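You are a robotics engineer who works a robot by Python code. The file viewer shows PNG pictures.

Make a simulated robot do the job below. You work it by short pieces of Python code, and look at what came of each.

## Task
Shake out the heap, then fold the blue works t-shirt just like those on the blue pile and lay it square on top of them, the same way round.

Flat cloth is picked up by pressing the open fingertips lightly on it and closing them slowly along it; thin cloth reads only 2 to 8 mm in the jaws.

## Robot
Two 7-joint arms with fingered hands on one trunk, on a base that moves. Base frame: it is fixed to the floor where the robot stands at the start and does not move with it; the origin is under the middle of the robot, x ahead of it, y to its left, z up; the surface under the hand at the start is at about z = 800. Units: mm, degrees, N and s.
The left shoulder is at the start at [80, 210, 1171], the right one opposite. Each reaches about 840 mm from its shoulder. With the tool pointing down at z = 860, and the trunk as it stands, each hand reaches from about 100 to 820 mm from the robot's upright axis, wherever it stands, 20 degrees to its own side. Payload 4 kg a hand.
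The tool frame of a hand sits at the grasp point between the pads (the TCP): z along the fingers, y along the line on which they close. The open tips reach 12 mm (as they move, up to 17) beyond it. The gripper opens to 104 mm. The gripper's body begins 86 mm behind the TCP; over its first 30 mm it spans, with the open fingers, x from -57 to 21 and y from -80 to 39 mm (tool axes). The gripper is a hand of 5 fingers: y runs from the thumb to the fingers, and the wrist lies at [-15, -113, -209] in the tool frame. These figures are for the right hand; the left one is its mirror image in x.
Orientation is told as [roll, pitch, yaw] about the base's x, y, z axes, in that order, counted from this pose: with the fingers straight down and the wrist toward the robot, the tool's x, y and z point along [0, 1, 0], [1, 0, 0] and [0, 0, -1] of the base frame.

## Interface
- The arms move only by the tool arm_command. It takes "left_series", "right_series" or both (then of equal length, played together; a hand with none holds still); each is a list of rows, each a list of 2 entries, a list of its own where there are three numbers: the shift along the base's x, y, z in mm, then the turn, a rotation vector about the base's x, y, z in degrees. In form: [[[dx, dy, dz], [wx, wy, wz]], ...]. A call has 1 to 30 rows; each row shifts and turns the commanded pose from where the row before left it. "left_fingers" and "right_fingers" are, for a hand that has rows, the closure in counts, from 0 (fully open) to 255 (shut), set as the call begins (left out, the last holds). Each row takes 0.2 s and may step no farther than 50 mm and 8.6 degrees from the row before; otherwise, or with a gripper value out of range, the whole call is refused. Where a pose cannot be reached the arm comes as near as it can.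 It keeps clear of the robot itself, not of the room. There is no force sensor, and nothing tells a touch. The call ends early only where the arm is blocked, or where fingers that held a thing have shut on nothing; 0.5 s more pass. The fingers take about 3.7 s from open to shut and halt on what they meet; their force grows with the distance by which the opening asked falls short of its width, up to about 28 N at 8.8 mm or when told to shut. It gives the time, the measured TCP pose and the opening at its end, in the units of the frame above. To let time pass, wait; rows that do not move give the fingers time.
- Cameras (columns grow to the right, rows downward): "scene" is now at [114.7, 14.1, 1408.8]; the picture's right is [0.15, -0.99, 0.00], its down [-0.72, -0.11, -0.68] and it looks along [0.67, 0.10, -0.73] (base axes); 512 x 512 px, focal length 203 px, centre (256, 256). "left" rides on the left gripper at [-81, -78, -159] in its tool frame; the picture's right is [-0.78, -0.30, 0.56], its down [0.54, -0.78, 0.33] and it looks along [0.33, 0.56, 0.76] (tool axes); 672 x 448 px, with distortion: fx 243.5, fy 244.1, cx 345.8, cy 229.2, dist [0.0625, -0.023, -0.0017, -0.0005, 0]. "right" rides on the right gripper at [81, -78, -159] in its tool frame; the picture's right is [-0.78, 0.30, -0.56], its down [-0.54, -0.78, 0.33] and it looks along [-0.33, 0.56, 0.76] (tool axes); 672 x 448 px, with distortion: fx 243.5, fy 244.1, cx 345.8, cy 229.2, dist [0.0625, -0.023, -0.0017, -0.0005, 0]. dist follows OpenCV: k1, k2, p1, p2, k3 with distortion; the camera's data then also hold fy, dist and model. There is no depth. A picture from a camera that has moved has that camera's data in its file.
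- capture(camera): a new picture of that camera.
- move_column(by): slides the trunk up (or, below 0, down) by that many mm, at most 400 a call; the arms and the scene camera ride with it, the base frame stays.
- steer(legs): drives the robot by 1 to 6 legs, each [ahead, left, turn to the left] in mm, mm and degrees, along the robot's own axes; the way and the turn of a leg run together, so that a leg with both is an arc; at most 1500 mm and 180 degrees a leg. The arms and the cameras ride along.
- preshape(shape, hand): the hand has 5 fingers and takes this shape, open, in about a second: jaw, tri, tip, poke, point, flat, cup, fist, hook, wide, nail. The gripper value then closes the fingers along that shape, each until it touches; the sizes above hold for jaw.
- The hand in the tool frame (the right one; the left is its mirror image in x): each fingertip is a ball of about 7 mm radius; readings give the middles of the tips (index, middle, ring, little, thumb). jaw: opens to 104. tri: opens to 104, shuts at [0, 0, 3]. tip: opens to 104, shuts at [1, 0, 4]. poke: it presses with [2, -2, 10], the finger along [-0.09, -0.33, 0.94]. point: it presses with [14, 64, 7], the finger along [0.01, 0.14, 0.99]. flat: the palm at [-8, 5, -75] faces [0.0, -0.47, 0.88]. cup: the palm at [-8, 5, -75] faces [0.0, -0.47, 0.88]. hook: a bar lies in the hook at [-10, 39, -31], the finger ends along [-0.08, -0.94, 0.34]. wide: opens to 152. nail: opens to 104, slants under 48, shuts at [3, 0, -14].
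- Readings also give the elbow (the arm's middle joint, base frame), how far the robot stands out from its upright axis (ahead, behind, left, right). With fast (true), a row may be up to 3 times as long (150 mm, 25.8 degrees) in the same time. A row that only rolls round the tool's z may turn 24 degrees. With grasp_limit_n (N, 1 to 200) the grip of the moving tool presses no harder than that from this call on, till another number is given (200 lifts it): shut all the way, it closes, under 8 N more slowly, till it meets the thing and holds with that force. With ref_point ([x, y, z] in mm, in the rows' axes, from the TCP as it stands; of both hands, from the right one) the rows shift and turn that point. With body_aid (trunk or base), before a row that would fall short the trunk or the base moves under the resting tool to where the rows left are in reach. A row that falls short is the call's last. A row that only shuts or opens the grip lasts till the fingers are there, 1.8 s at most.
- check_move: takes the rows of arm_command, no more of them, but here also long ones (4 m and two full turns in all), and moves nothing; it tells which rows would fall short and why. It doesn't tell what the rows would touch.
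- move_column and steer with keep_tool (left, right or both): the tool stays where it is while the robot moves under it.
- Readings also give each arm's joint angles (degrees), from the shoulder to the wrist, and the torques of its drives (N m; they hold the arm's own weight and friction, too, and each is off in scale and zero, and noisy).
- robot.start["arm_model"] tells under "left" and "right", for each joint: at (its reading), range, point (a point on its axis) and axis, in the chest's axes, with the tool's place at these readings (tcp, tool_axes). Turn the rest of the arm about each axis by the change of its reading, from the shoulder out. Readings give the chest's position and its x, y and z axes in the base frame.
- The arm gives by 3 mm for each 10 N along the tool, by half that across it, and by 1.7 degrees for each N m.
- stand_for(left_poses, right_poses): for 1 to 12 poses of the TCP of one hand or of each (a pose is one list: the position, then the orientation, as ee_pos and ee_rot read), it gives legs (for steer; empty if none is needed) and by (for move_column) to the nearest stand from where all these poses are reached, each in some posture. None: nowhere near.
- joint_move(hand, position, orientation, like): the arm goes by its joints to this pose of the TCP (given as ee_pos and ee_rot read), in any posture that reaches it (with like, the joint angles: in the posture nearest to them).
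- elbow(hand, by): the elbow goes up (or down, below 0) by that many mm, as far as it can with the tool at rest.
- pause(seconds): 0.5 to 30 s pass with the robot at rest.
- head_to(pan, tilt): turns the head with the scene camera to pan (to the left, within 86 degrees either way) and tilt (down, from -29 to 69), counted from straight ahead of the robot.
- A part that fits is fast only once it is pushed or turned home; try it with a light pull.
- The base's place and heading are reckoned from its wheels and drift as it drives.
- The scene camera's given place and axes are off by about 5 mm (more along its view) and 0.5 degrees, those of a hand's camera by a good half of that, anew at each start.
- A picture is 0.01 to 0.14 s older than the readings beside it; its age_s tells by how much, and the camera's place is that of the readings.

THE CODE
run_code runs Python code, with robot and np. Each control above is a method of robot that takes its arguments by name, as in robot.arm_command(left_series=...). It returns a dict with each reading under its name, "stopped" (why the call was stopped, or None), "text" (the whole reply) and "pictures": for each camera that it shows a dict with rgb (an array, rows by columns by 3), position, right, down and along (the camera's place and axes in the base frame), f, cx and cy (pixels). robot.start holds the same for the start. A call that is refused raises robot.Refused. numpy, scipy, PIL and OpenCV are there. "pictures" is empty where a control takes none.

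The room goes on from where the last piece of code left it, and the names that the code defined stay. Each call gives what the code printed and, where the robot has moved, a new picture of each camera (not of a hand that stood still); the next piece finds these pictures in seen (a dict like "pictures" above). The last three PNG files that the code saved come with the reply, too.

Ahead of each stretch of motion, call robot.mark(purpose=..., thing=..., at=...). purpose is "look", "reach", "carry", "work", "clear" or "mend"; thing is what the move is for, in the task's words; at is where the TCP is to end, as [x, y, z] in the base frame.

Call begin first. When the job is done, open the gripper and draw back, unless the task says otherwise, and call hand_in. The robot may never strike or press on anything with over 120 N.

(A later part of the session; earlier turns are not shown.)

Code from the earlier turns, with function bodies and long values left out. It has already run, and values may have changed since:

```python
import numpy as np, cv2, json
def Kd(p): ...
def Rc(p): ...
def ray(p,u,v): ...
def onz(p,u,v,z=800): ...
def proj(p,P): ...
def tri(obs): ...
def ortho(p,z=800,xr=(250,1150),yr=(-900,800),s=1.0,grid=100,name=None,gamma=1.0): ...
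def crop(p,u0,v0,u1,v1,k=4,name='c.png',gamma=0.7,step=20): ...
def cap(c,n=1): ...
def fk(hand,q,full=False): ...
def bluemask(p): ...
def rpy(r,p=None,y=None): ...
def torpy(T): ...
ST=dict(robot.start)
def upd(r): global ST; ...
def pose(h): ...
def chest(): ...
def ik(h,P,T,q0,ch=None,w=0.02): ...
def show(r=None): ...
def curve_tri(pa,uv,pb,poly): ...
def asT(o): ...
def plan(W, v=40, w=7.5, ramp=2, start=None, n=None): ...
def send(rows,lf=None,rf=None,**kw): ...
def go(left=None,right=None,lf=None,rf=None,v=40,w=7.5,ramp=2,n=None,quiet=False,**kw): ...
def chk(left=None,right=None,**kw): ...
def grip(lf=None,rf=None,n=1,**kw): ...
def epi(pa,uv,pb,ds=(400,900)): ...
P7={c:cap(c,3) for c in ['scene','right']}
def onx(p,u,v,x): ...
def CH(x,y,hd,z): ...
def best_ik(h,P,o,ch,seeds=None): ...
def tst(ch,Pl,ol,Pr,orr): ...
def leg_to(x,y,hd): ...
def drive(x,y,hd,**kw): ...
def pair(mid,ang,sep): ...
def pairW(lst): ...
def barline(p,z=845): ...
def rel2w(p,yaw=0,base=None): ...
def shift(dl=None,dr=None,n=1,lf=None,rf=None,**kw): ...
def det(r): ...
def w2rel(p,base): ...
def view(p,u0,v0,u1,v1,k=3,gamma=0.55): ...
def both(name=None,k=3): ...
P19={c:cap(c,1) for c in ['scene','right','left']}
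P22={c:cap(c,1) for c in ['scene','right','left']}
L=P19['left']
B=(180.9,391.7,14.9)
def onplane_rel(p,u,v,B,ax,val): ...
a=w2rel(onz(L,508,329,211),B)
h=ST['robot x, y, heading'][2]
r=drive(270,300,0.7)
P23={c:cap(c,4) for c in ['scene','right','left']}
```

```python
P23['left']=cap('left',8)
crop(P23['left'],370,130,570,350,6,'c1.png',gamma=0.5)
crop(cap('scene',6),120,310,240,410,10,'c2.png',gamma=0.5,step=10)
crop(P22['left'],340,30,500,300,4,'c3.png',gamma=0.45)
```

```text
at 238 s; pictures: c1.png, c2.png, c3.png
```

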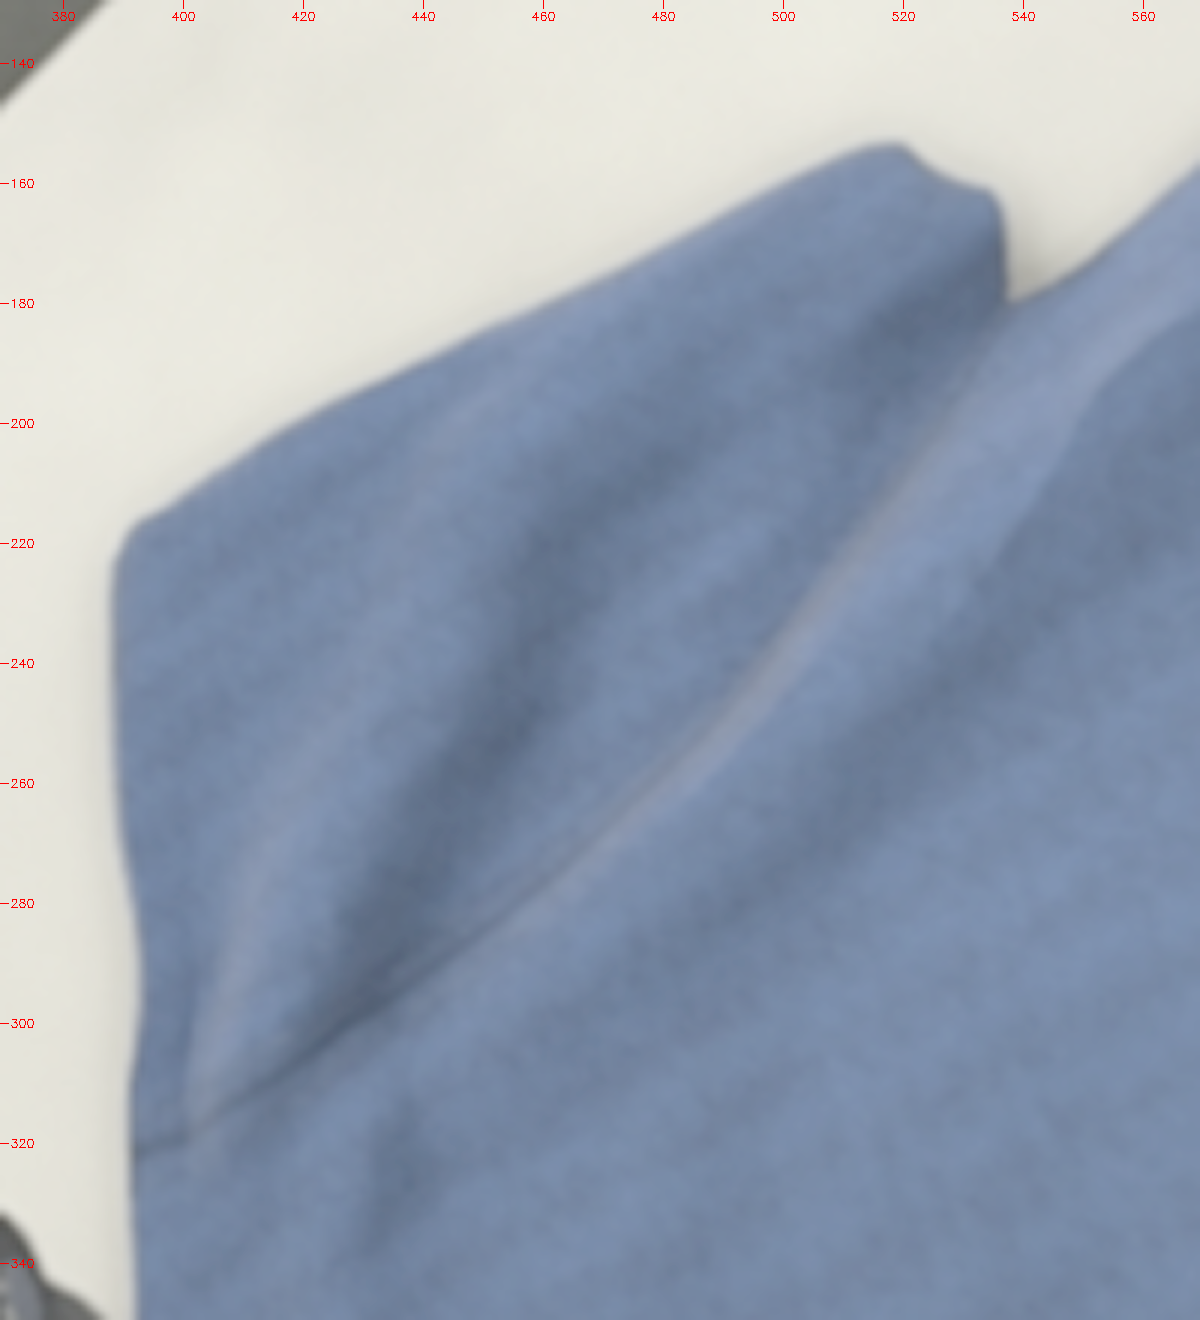

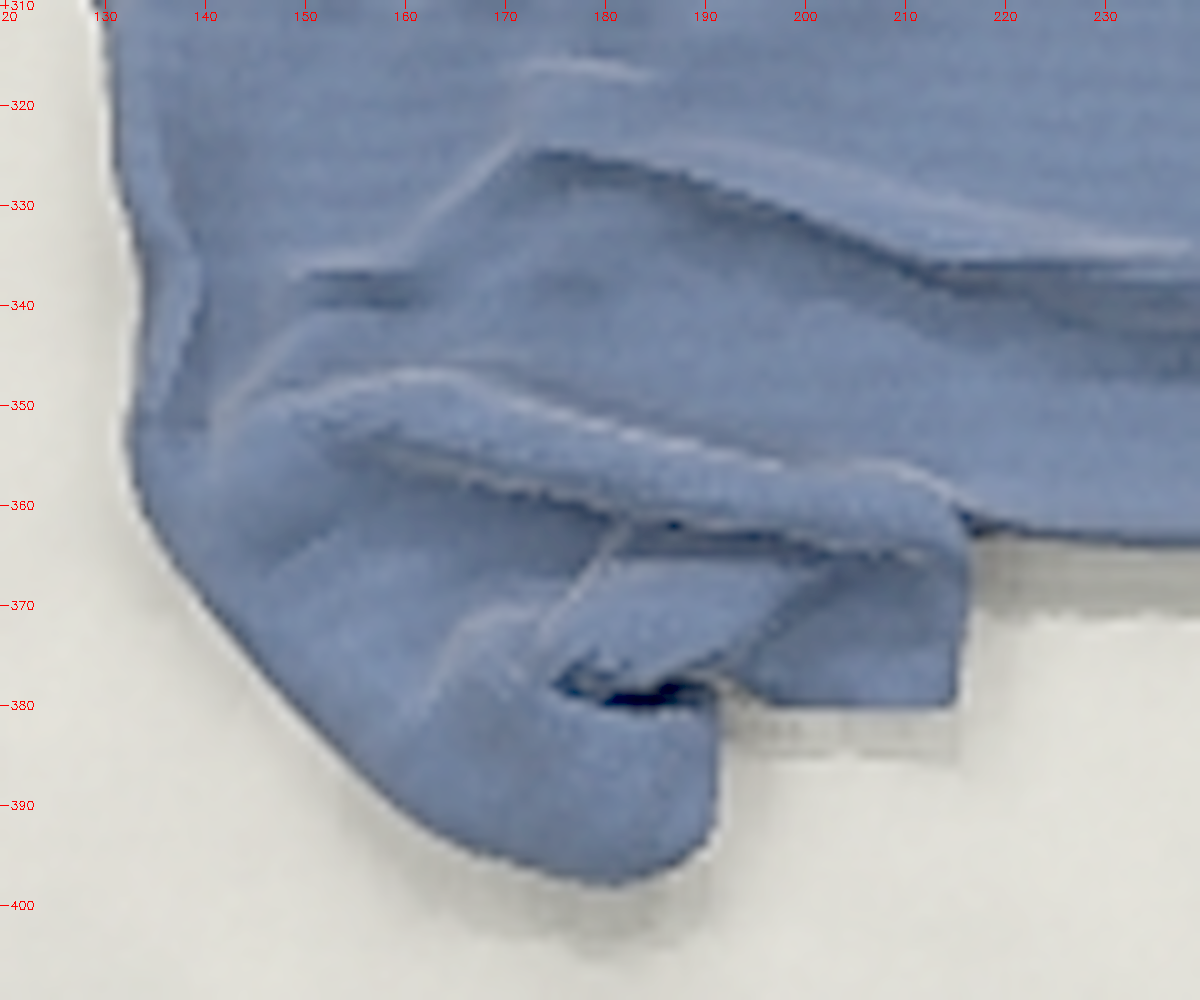

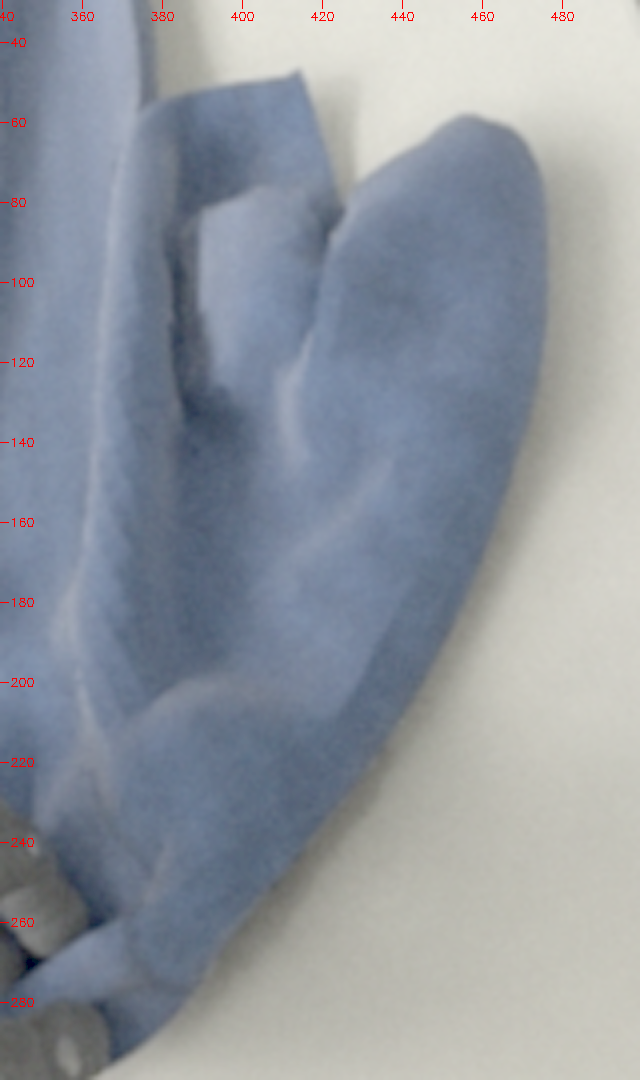

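```python
def foldpath(P,xf,yaw,sgn,roll0,roll1,zend,hmax=0.85,n=6,xend=None):
    r=P[0]-xf; out=[]
    for t in np.linspace(0,1,n+1)[1:]:
        a=np.pi*t; x=xf+r*np.cos(a)
        if xend is not None: x+= (xend-(xf-r))*t*t
        z=P[2]+(zend-P[2])*t+abs(r)*hmax*np.sin(a)
        out.append((np.array([x,P[1],z]),[sgn*(roll0+(roll1-roll0)*t),0,yaw]))
    return out
Wl=[([958,535,840],[8,0,-85]),([958,535,812],[8,0,-85]),([958,515,812],[8,0,-85])]+foldpath([958,515,812],811,-85,1,8,45,835)
Wr=[([893,3,840],[0,0,85]),([893,3,812],[0,0,85]),([893,22,812],[0,0,85])]+foldpath([893,22,812],811,85,-1,0,45,830)
chk(left=Wl,right=Wr)
q=ST['left_joint angles']
for P,o in Wl[1::2]: q,e,el=ik('left',P,rpy(o),q); print(q,e,el)
q=ST['right_joint angles']
for P,o in Wr[1::2]: q,e,el=ik('right',P,rpy(o),q); print(q,e,el)
```

```text
left hand would fall short: row 11 (row 11: joint 4 at its end (1 is at the shoulder); short by 17.0 mm and 3.0 degrees; another posture of the arm reaches the last pose; with body_aid the robot looks for a place from which the rows are in reach)
left fingertips at the last pose, as now bent (base frame): [[667.0, 457.0, 828.0], [680.0, 457.0, 840.0], [688.0, 457.0, 854.0], [686.0, 460.0, 878.0], [660.0, 575.0, 834.0]]
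right fingertips at the last pose, as now bent (base frame): [[732.0, 79.0, 823.0], [745.0, 80.0, 834.0], [753.0, 79.0, 848.0], [751.0, 78.0, 873.0], [725.0, -37.0, 829.0]]
[  13.6   75.9  -50.7    4.    88.6  -77.  -107.4] 11.7 [ 626.  599. 1071.]
[ 25.4  71.1 -52.8  36.5  85.1 -78.2 -90.1] 0.0 [ 595.  650. 1048.]
[ 51.4  56.1 -54.3  92.3  76.3 -82.9 -70.7] 0.0 [486. 714. 980.]
[ 75.7  10.5 -52.9 123.9  55.3 -96.8 -96.6] 0.0 [345. 557. 859.]
[  28.    74.2  -67.1   13.5  100.6  -87.3 -103.6] 0.1 [ 606.  -55. 1066.]
[ 41.6  70.4 -67.8  44.1  97.4 -81.5 -90.6] 0.0 [ 560. -105. 1048.]
[ 65.4  61.1 -69.5  83.6  89.2 -75.6 -82.8] 0.0 [ 454. -150. 1004.]
[ 92.8  44.9 -82.8 105.7  80.3 -67.6 -95.5] 0.0 [ 333. -118.  941.]
at 240 s; pictures: scene
```

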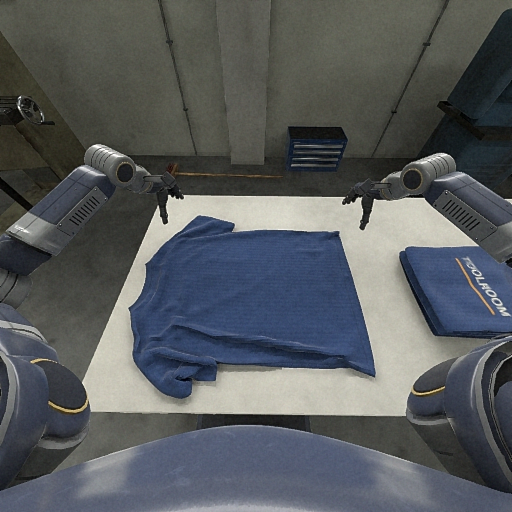

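```python
robot.mark(purpose='reach',thing='far sleeve and far hem corner of the t-shirt',at=[958,535,812])
r=drive(318,300,1.2)
W=dict(left=[([956,540,865],[7,0,-80]),([958,535,832],[7,0,-86])],right=[([895,2,865],[0,0,80]),([893,3,832],[0,0,86])])
chk(**W)
r=go(**W,v=30,lf=110,rf=110)
P24={c:cap(c,2) for c in ['scene','right','left']}
ortho(P24['left'],z=804,xr=(830,1050),yr=(350,650),s=3,grid=50,name='o2.png',gamma=0.55)
ortho(P24['right'],z=803,xr=(800,1020),yr=(-100,200),s=3,grid=50,name='o3.png',gamma=0.55)
```

```text
t 241.9 stopped: None base [316.0, 298.2, 1.1] chest z 1155.9
  left [930.5, 568.1, 928.1] [0.1, 0.4, -9.3] w 96.2 q [49.3, 75.4, -75.4, 79.6, 61.9, -65.9, 17.7] elb [563.0, 746.0, 1076.0]
  right [917.0, -12.8, 927.1] [0.2, 0.1, 10.7] w 95.5 q [60.7, 84.4, -87.2, 81.4, 76.4, -55.5, 13.0] elb [533.0, -177.0, 1126.0]
every row is in reach
left fingertips at the last pose, as now bent (base frame): [[956.0, 477.0, 828.0], [974.0, 477.0, 829.0], [989.0, 477.0, 835.0], [1002.0, 481.0, 856.0], [954.0, 595.0, 831.0]]
right fingertips at the last pose, as now bent (base frame): [[891.0, 60.0, 829.0], [908.0, 61.0, 828.0], [924.0, 60.0, 832.0], [940.0, 57.0, 851.0], [889.0, -56.0, 831.0]]
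t 245.3 stopped: None base [315.8, 298.2, 1.1] chest z 1155.9
  left [958.1, 535.1, 831.5] [6.8, -0.1, -85.9] w 58.5 q [26.2, 72.1, -64.2, 28.4, 96.8, -79.6, -95.0] elb [636.0, 656.0, 1055.0]
  right [892.9, 2.9, 831.6] [0.0, 0.0, 86.1] w 58.8 q [43.7, 72.8, -77.9, 41.2, 106.8, -84.8, -92.0] elb [596.0, -117.0, 1063.0]
at 245 s; pictures: scene, right, left, o2.png, o3.png
```

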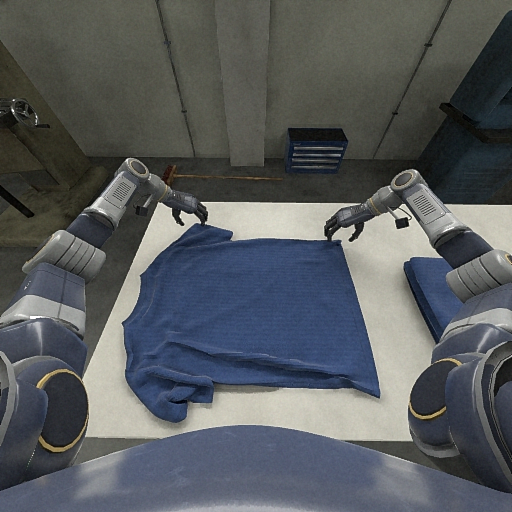

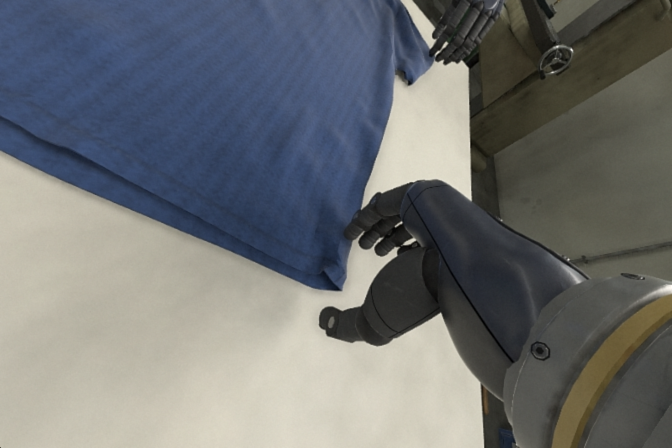

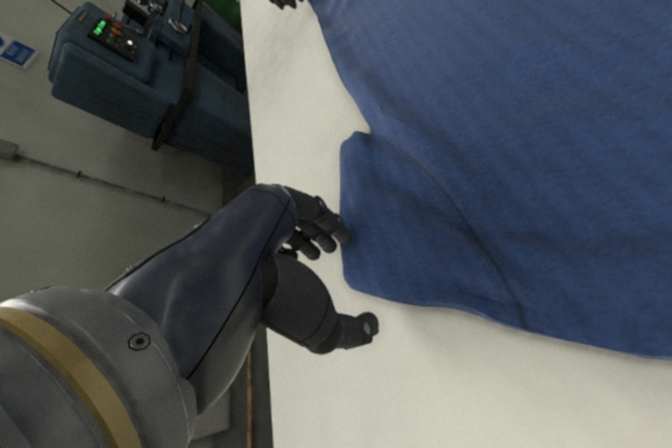

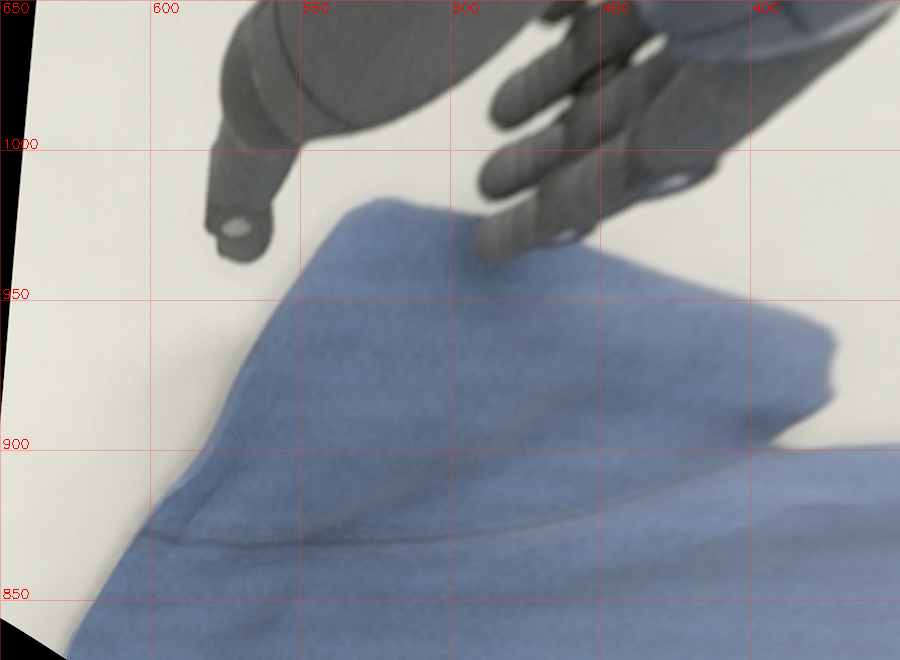

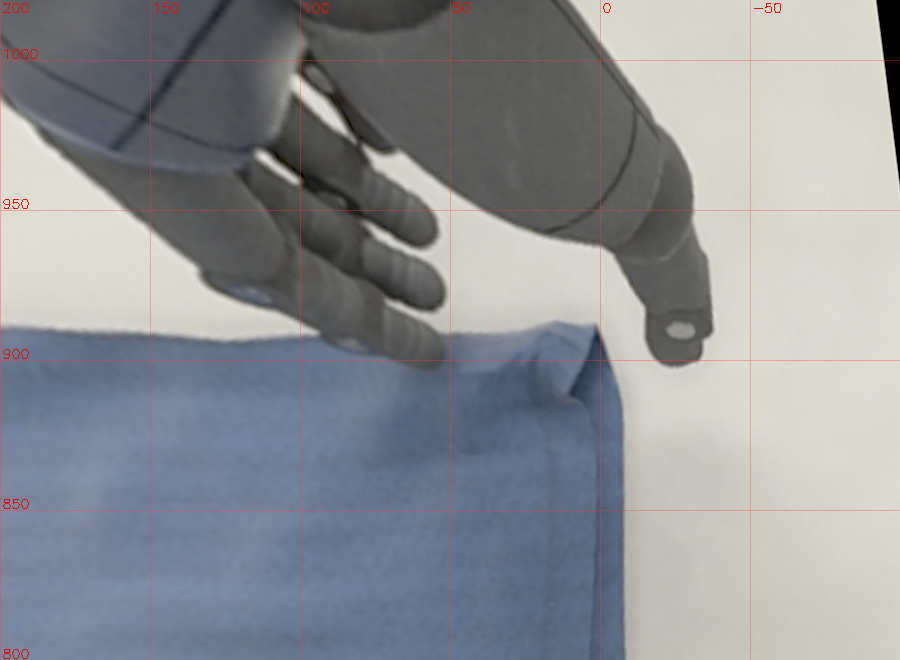

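```python
r=go(left=[([958,534,811.5],[7,0,-86])],right=[([891,11,811.5],[0,0,86])],v=10,ramp=1,quiet=True); det(r)
r=shift([0,-16,0],[0,16,0],n=7,lf=205,rf=205); det(r); both('a.png')
```

```text
left [958.3, 534.1, 814.5] [7.4, -0.4, -86.2] 58.1 [[-6.0, 36.1, 3.9], [10.8, 36.3, 4.2], [27.6, 37.0, 0.0], [42.0, 39.0, -12.5], [0.0, -37.1, 2.5]] [-0.83, 14.03, 1.79, 1.67, 0.39, -0.08, 0.02]
right [891.2, 11.1, 812.9] [-0.1, -0.1, 86.0] 58.5 [[6.1, 36.4, 4.3], [-10.9, 37.0, 4.2], [-27.6, 37.2, 0.3], [-41.5, 39.0, -11.6], [-1.0, -36.9, 2.7]] [-0.74, 12.64, 2.29, 1.79, 0.5, -0.06, -0.16]
left [958.6, 517.5, 814.1] [7.3, -0.2, -86.3] 13.9 [[-5.6, 10.2, 3.1], [11.5, 13.3, 2.9], [26.3, 8.9, 0.4], [42.6, 10.3, -11.7], [-1.4, -9.0, 0.4]] [-0.41, 14.34, 2.07, 1.72, 0.49, 0.23, -0.02]
right [890.7, 27.1, 812.6] [0.0, 0.1, 85.9] 10.9 [[5.8, 9.4, 2.7], [-10.9, 11.2, 3.3], [-26.9, 8.3, 0.5], [-42.3, 9.9, -12.4], [0.2, -9.6, 1.3]] [-0.17, 12.41, 2.35, 2.27, 0.5, -0.07, -0.03]
at 249 s; pictures: scene, right, left, a.png
```

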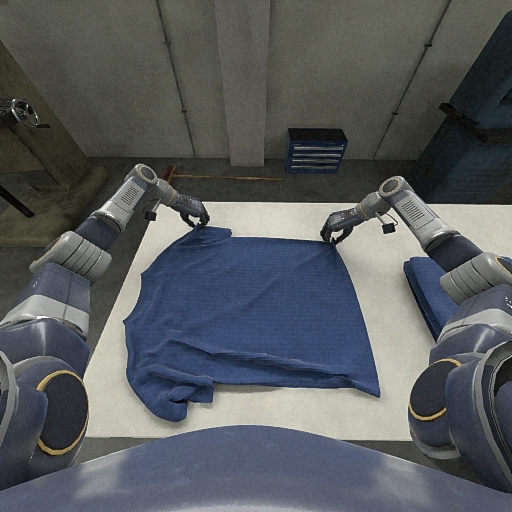

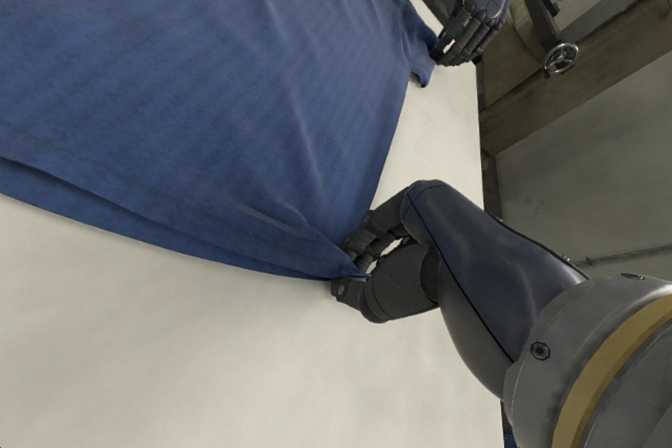

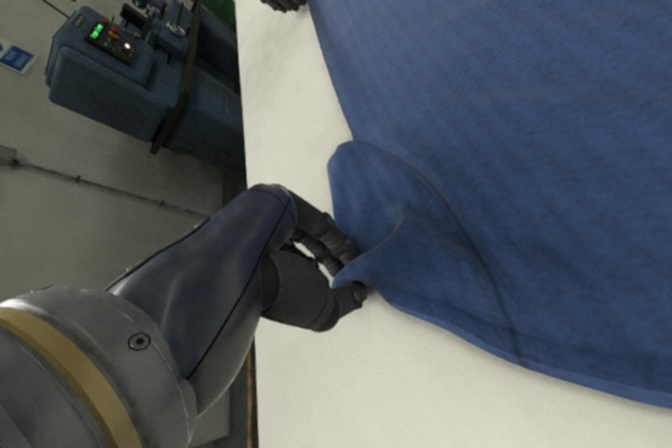

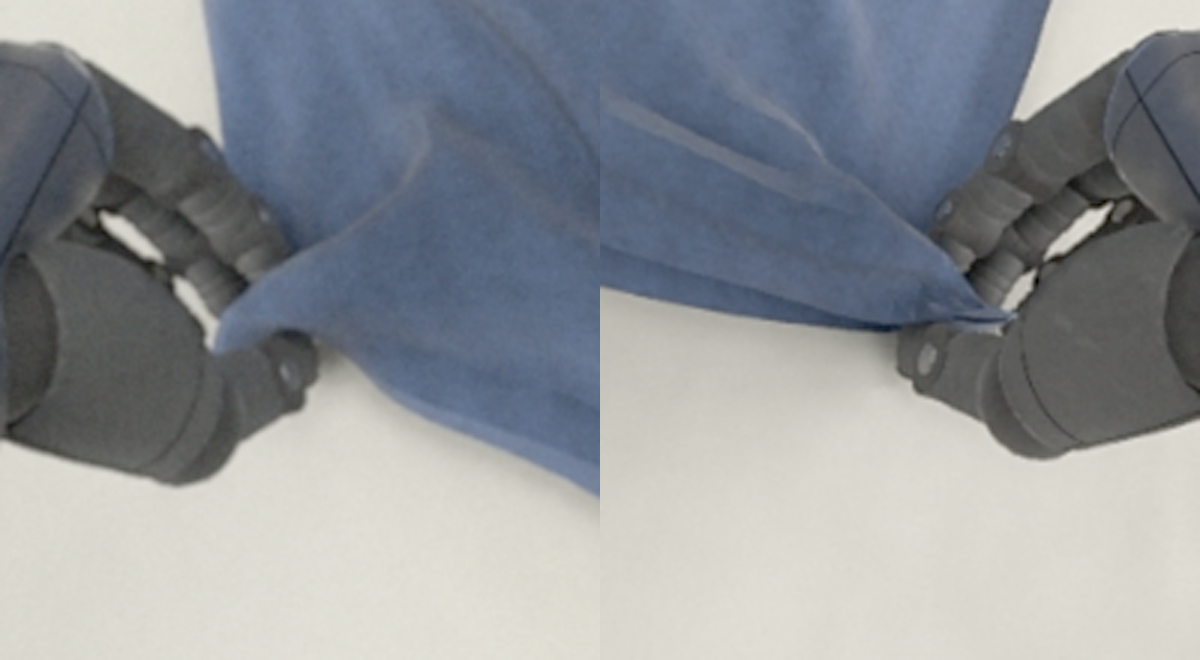

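```python
def go(left=None,right=None,lf=None,rf=None,v=40,w=7.5,ramp=2,n=None,quiet=False,z0=None,**kw):
    W={h:x for h,x in(('left',left),('right',right)) if x is not None}
    st={h:pose(h) for h in W}
    if z0:
        for h in z0:
            if h in st: st[h][0][2]=z0[h]
    rows,_=plan(W,v,w,ramp,start=st,n=n); r=send(rows,lf,rf,**kw)
    if not quiet: show(r)
    return r
r=grip(lf=255,rf=255,n=2); det(r)
robot.mark(purpose='work',thing='fold the far side of the t-shirt in',at=[686,518,836])
Wl=foldpath([958,518,812],811,-86,1,7,42,838,xend=700)
Wr=foldpath([891,27,812],811,86,-1,0,42,832,xend=758)
r=go(left=Wl[:3],right=Wr[:3],v=22,z0={'left':811.5,'right':811.5}); det(r); both('a.png')
```

```text
left [959.3, 517.2, 814.9] [7.4, -0.3, -86.3] 4.4 [[-8.1, 7.8, 2.9], [10.8, 9.4, 5.3], [27.4, 5.2, 0.3], [42.5, 5.9, -11.5], [-1.9, -7.8, 1.9]] [-0.04, 13.29, 1.12, 2.14, 0.24, -0.19, -0.01]
right [890.3, 27.4, 813.1] [0.0, 0.0, 86.0] 2.0 [[6.3, 9.1, 4.8], [-12.6, 0.9, 1.4], [-27.6, 2.4, 1.3], [-41.6, 5.1, -12.5], [-2.4, -0.2, -0.7]] [0.25, 12.56, 2.04, 2.09, 0.36, 0.22, -0.13]
t 253.5 stopped: None base [315.8, 298.2, 1.1] chest z 1155.8
  left [818.1, 518.6, 950.7] [24.1, 0.1, -85.8] w 0.7 q [62.6, 65.9, -69.0, 98.4, 89.1, -75.0, -66.8] elb [497.0, 762.0, 1027.0]
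  right [818.8, 26.7, 890.4] [-20.9, 0.0, 85.8] w 0.0 q [72.7, 67.5, -80.6, 90.7, 97.5, -69.6, -80.9] elb [468.0, -177.0, 1038.0]
left [818.1, 518.6, 950.7] [24.1, 0.1, -85.8] 0.7 [[-3.6, 9.2, 4.2], [11.3, 6.8, 4.0], [26.9, 0.2, 0.1], [42.0, 3.4, -11.6], [0.1, -7.4, 1.5]] [0.34, 10.64, 5.41, 1.49, 0.57, 0.76, -0.04]
right [818.8, 26.7, 890.4] [-20.9, 0.0, 85.8] 0.0 [[7.1, 9.7, 5.8], [-11.6, 0.3, 2.4], [-27.3, 0.1, 2.0], [-41.8, 2.2, -11.8], [-1.0, 1.2, -1.3]] [-0.46, 10.29, 4.3, 2.12, 0.73, 0.43, -0.08]
at 254 s; pictures: scene, right, left, a.png
```

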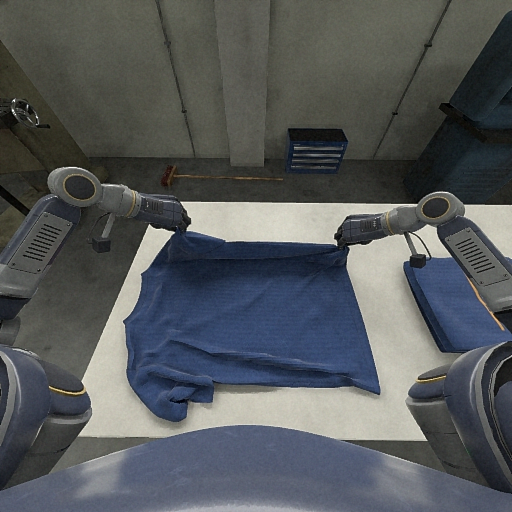

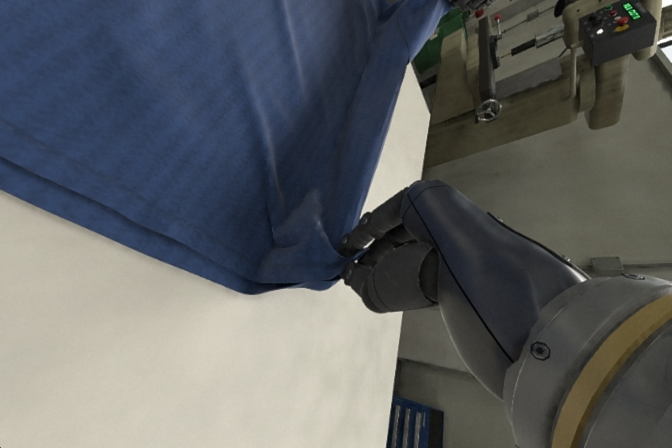

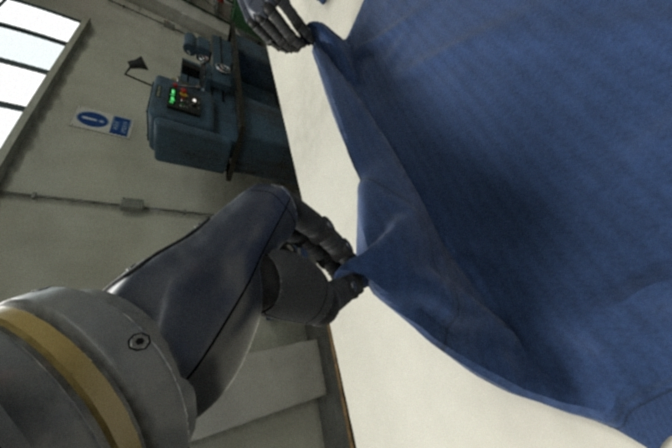

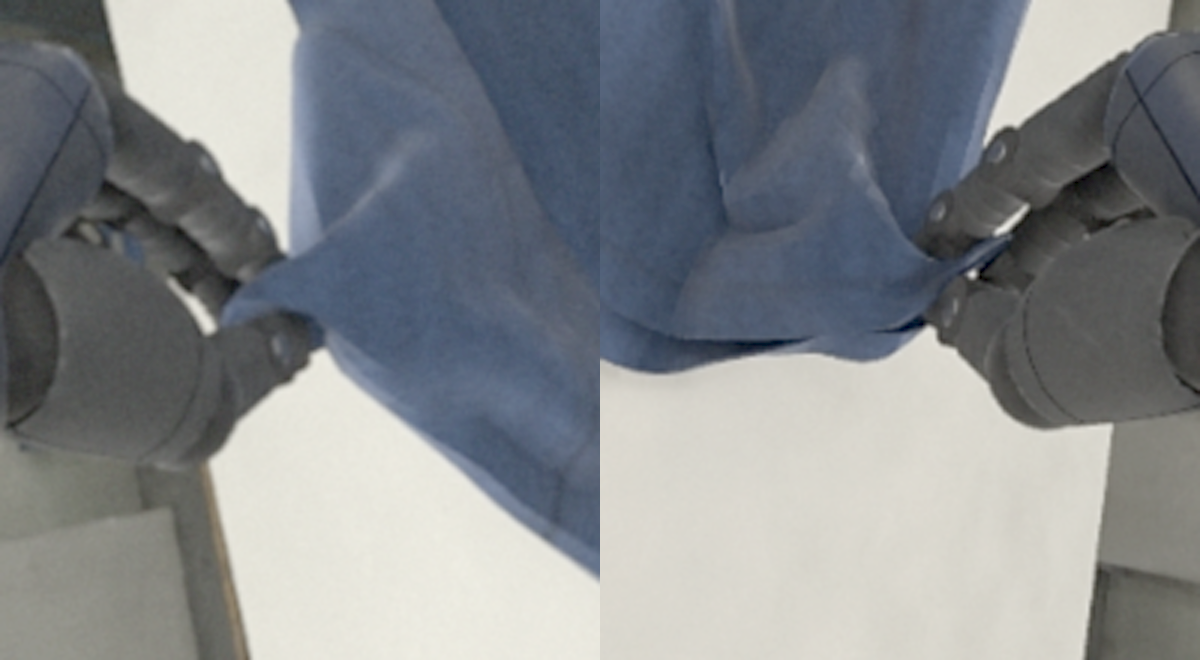

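```python
r=go(left=Wl[3:],right=Wr[3:],v=22); det(r)
P25={c:cap(c,2) for c in ['scene','right','left']}
ortho(P25['scene'],z=805,xr=(330,1000),yr=(-100,750),s=1.6,grid=50,name='o1.png',gamma=0.6)
```

```text
t 256.7 stopped: None base [315.8, 298.2, 1.1] chest z 1156.6
  left [700.3, 517.9, 838.0] [42.0, 0.1, -85.9] w 0.7 q [106.4, 61.1, -118.8, 122.5, 77.9, -35.7, -91.2] elb [296.0, 761.0, 1020.0]
  right [757.9, 27.9, 832.1] [-42.1, 0.1, 86.3] w 0.0 q [105.0, 47.9, -99.9, 108.2, 85.0, -54.9, -105.8] elb [326.0, -123.0, 958.0]
left [700.3, 517.9, 838.0] [42.0, 0.1, -85.9] 0.7 [[-3.6, 9.2, 4.2], [11.3, 6.8, 4.0], [26.9, 0.2, 0.1], [42.0, 3.4, -11.6], [0.1, -7.4, 1.5]] [-0.34, 6.33, 3.25, 4.07, 0.5, 0.78, -0.02]
right [757.9, 27.9, 832.1] [-42.1, 0.1, 86.3] 0.0 [[7.1, 9.7, 5.8], [-11.0, 2.0, 1.4], [-27.3, 0.1, 2.0], [-41.8, 2.2, -11.8], [-0.4, 2.3, -0.9]] [-0.53, 5.82, 2.91, 4.47, 0.6, 0.58, 0.01]
at 257 s; pictures: scene, right, left, o1.png
```

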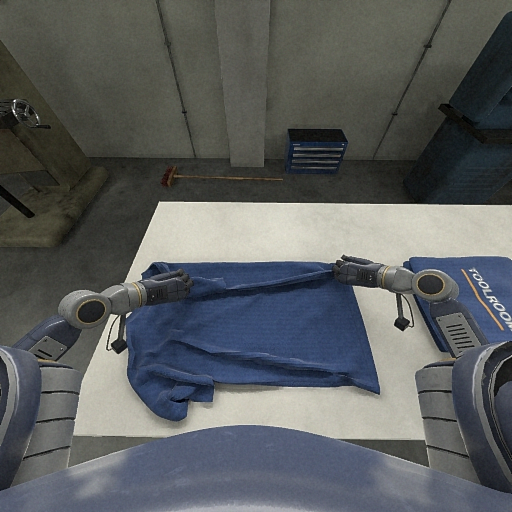

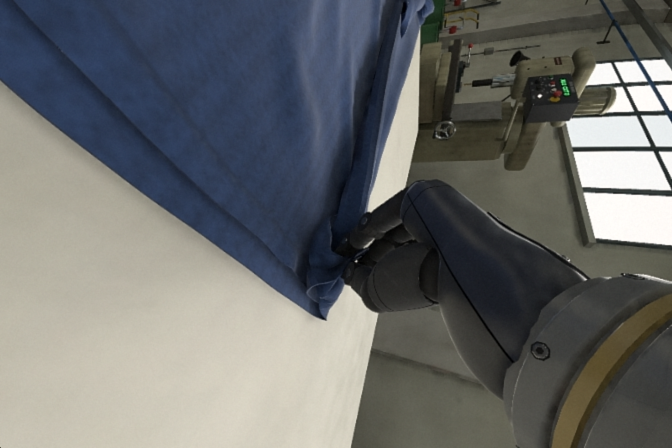

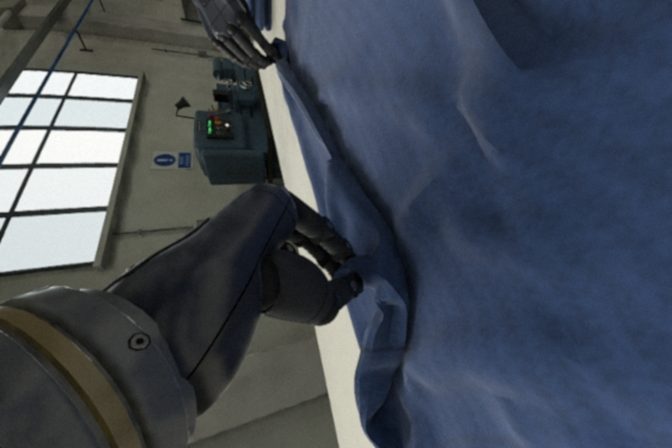

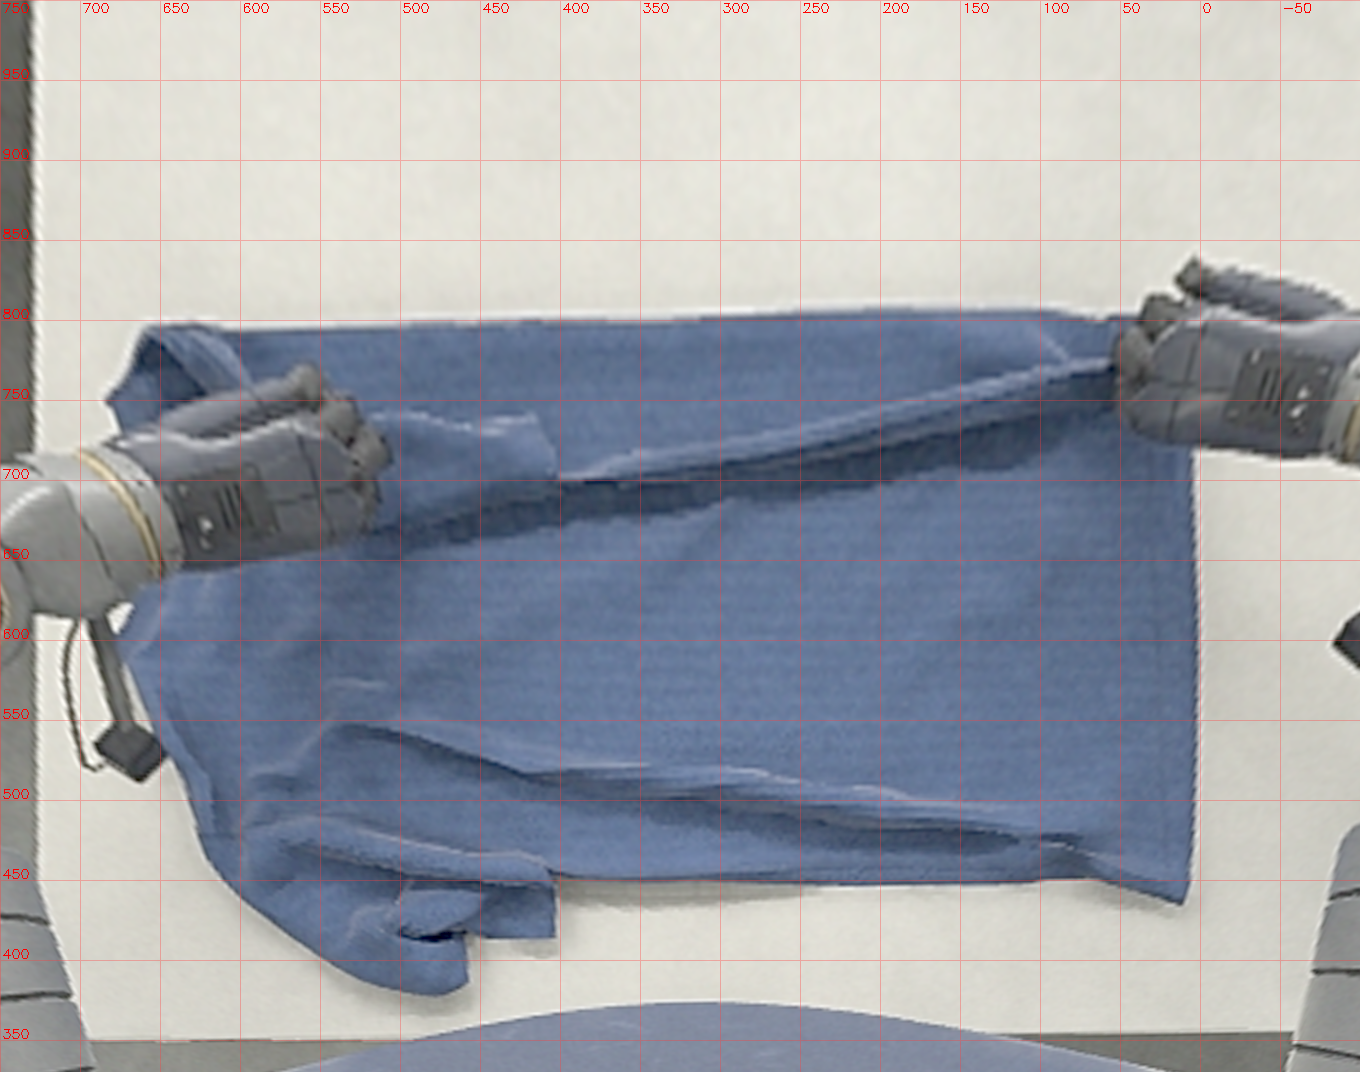

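```python
W=dict(left=[([678,520,842],[44,0,-82]),([654,522,830],[46,0,-78])],right=[([746,25,836],[-44,0,84]),([733,22,828],[-46,0,80])])
chk(**W)
r=go(**W,v=12); det(r)
P25={c:cap(c,2) for c in ['scene','right','left']}
ortho(P25['scene'],z=805,xr=(330,1000),yr=(-100,750),s=1.6,grid=50,name='o1.png',gamma=0.6); both('a.png')
```

```text
every row is in reach
left fingertips at the last pose, as now bent (base frame): [[656.0, 513.0, 824.0], [666.0, 517.0, 835.0], [673.0, 525.0, 849.0], [675.0, 522.0, 868.0], [654.0, 529.0, 828.0]]
right fingertips at the last pose, as now bent (base frame): [[734.0, 32.0, 819.0], [742.0, 22.0, 834.0], [752.0, 18.0, 846.0], [754.0, 20.0, 866.0], [733.0, 23.0, 829.0]]
t 258.7 stopped: None base [315.8, 298.2, 1.1] chest z 1156.3
  left [653.5, 521.6, 829.8] [46.0, 0.0, -78.0] w 0.7 q [106.5, 78.3, -141.7, 129.9, 6.1, -8.2, -19.9] elb [292.0, 790.0, 1111.0]
  right [732.7, 21.9, 828.1] [-45.9, -0.3, 80.2] w 0.0 q [106.8, 69.3, -120.5, 114.4, 97.2, -23.1, -107.0] elb [306.0, -178.0, 1060.0]
left [653.5, 521.6, 829.8] [46.0, 0.0, -78.0] 0.7 [[-3.6, 9.2, 4.2], [11.3, 6.8, 4.0], [26.9, 0.2, 0.1], [42.0, 3.4, -11.6], [0.1, -7.4, 1.5]] [-0.63, 7.02, 2.57, 3.64, 0.06, 0.62, 0.0]
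right [732.7, 21.9, 828.1] [-45.9, -0.3, 80.2] 0.0 [[8.1, 10.2, 4.5], [-11.0, 2.0, 1.4], [-27.3, 0.1, 2.0], [-41.8, 2.2, -11.8], [-0.4, 2.3, -0.9]] [-0.01, 6.7, 3.22, 3.6, 0.29, 0.54, -0.01]
at 259 s; pictures: scene, right, left, o1.png, a.png
```

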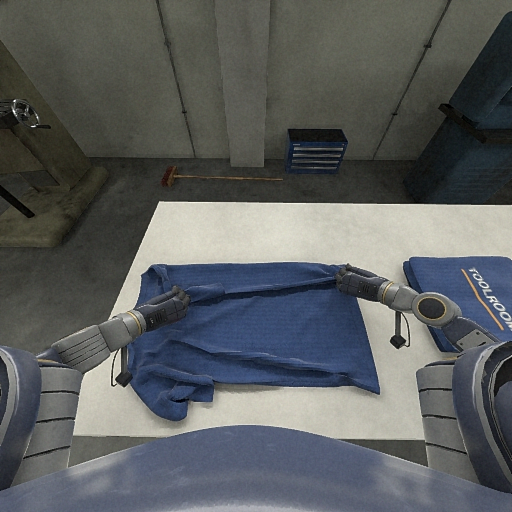

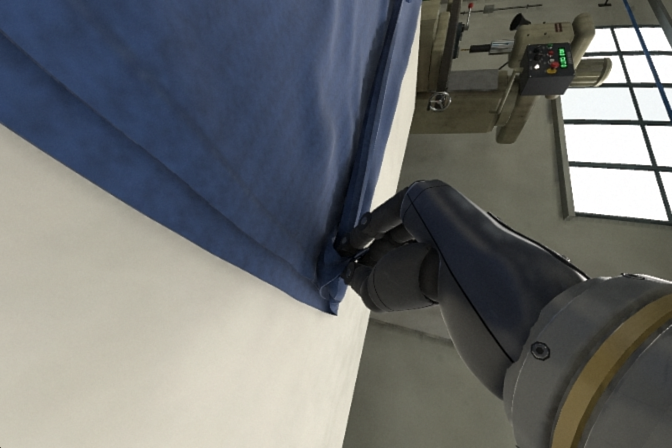

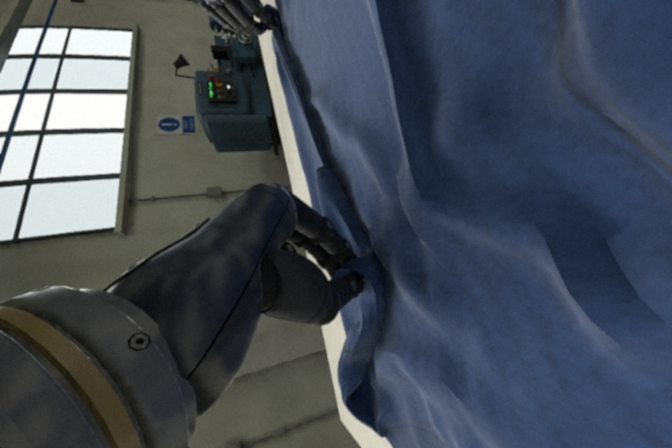

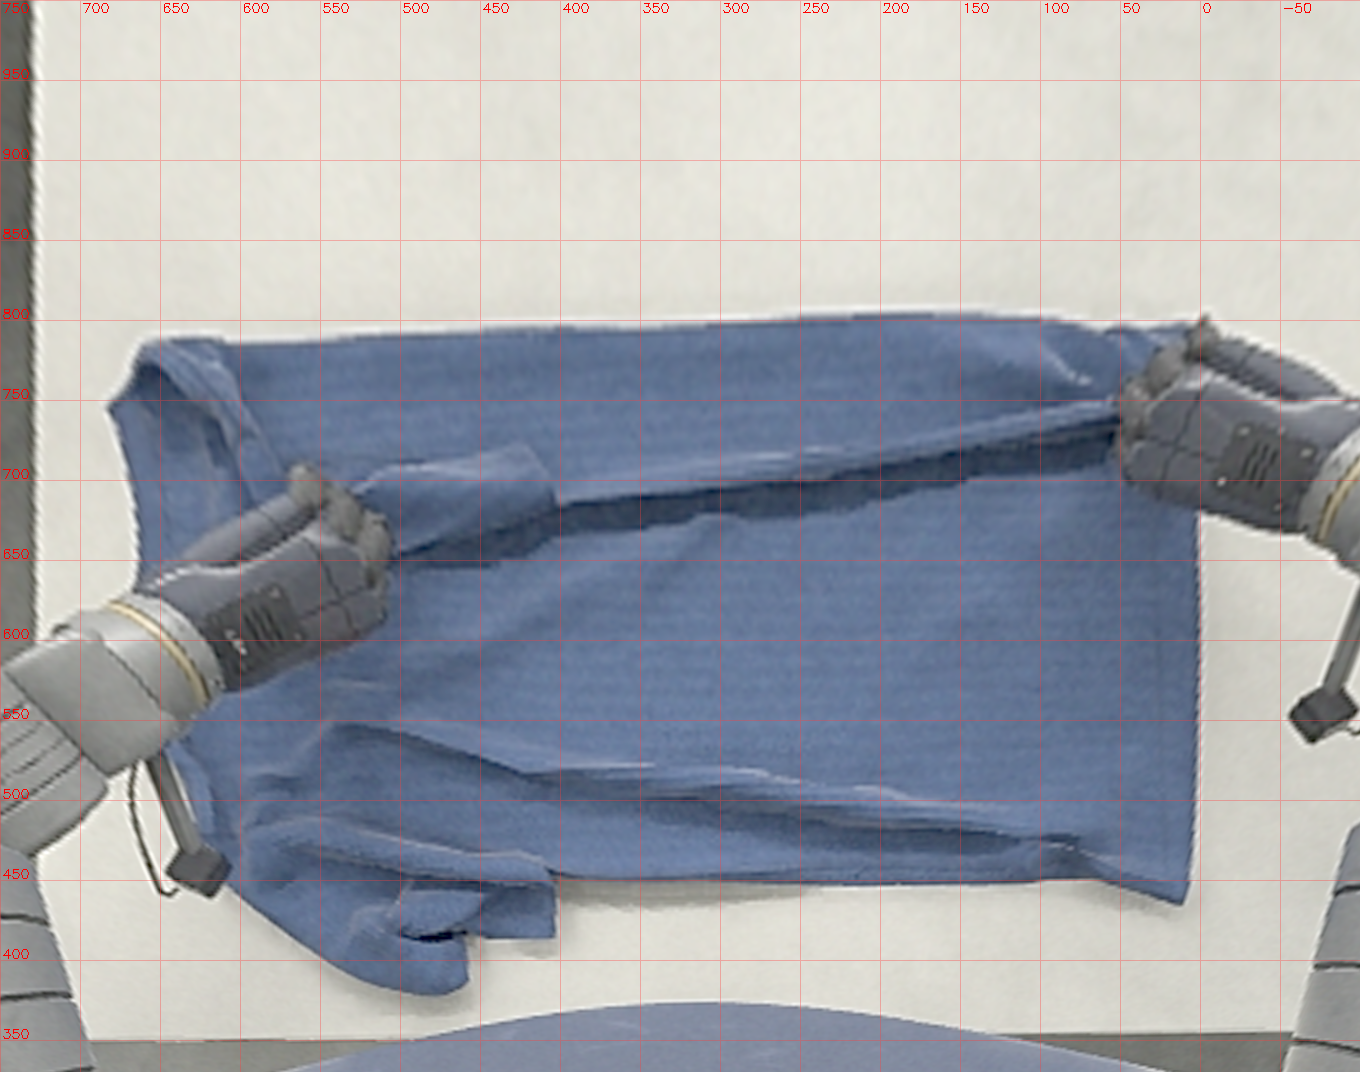

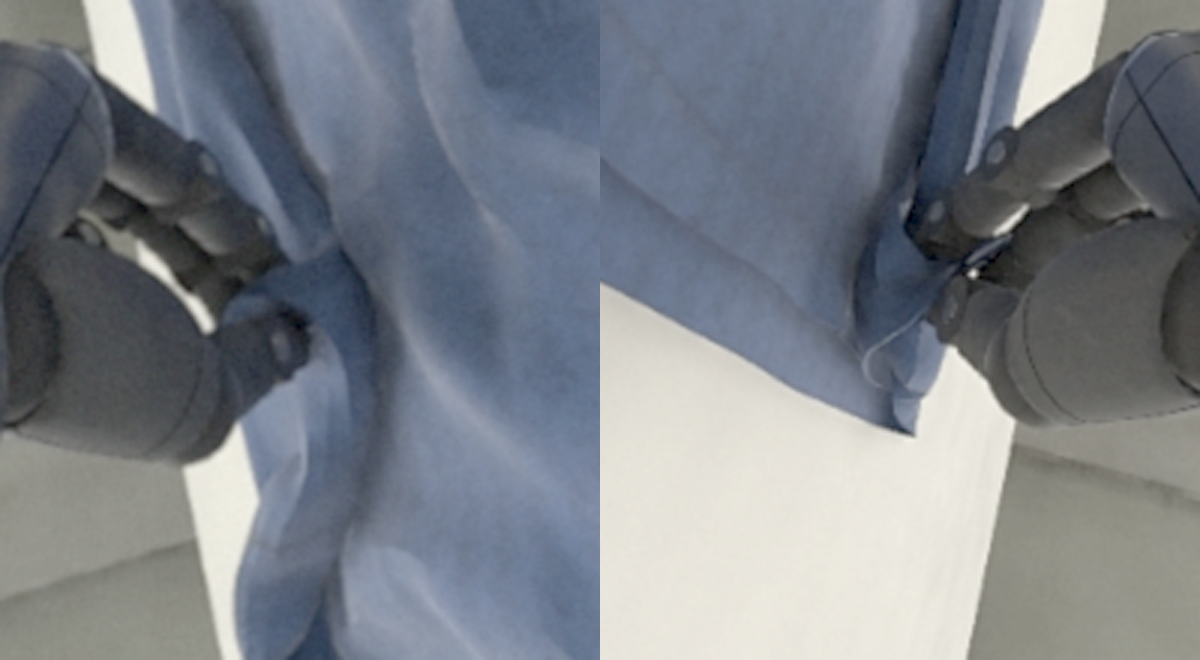

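```python
robot.mark(purpose='mend',thing='far side fold of the t-shirt',at=[698,527,832])
W=dict(left=[([745,524,890],[40,0,-84]),([838,526,920],[30,0,-86])],right=[([780,25,856],[-40,0,84]),([828,27,868],[-30,0,86])])
chk(**W)
r=go(**W,v=28,quiet=True)
r=go(left=[([800,527,912],[35,0,-86]),([698,527,832],[46,0,-84])],right=[([808,27,864],[-35,0,86]),([762,27,829],[-46,0,84])],v=20); det(r)
P25={c:cap(c,2) for c in ['scene','right','left']}
ortho(P25['scene'],z=805,xr=(330,1000),yr=(-100,750),s=1.6,grid=50,name='o1.png',gamma=0.6); both('a.png')
```

```text
left hand would fall short: row 3 (row 3: the arm would meet the robot's body; short by 4.0 mm and 0.0 degrees; another posture of the arm reaches the last pose; with body_aid the robot looks for a place from which the rows are in reach)
left fingertips at the last pose, as now bent (base frame): [[838.0, 517.0, 914.0], [851.0, 520.0, 922.0], [862.0, 527.0, 933.0], [869.0, 524.0, 951.0], [839.0, 533.0, 918.0]]
right fingertips at the last pose, as now bent (base frame): [[825.0, 37.0, 859.0], [839.0, 28.0, 871.0], [852.0, 25.0, 880.0], [859.0, 27.0, 899.0], [829.0, 29.0, 869.0]]
t 265.6 stopped: None base [315.8, 298.2, 1.1] chest z 1155.6
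  left [697.5, 527.1, 831.6] [45.8, 0.2, -84.0] w 0.7 q [88.4, 88.0, -137.0, 122.6, -67.3, -4.6, 68.2] elb [383.0, 811.0, 1160.0]
  right [761.8, 26.7, 829.2] [-45.8, -0.1, 83.8] w 0.0 q [99.6, 68.5, -115.5, 109.3, 101.4, -26.6, -109.4] elb [340.0, -185.0, 1054.0]
left [697.5, 527.1, 831.6] [45.8, 0.2, -84.0] 0.7 [[-3.6, 9.2, 4.2], [11.3, 6.8, 4.0], [26.9, 0.2, 0.1], [42.5, 3.2, -12.6], [-0.9, -6.0, 2.1]] [0.0, 7.58, 3.08, 2.9, -0.1, -0.52, 0.09]
right [761.8, 26.7, 829.2] [-45.8, -0.1, 83.8] 0.0 [[5.8, 10.5, 4.4], [-11.0, 2.0, 1.4], [-27.3, 0.1, 2.0], [-41.8, 2.2, -11.8], [-0.4, 2.3, -0.9]] [0.36, 7.52, 3.19, 3.57, 0.31, 0.65, -0.01]
at 266 s; pictures: scene, right, left, o1.png, a.png
```

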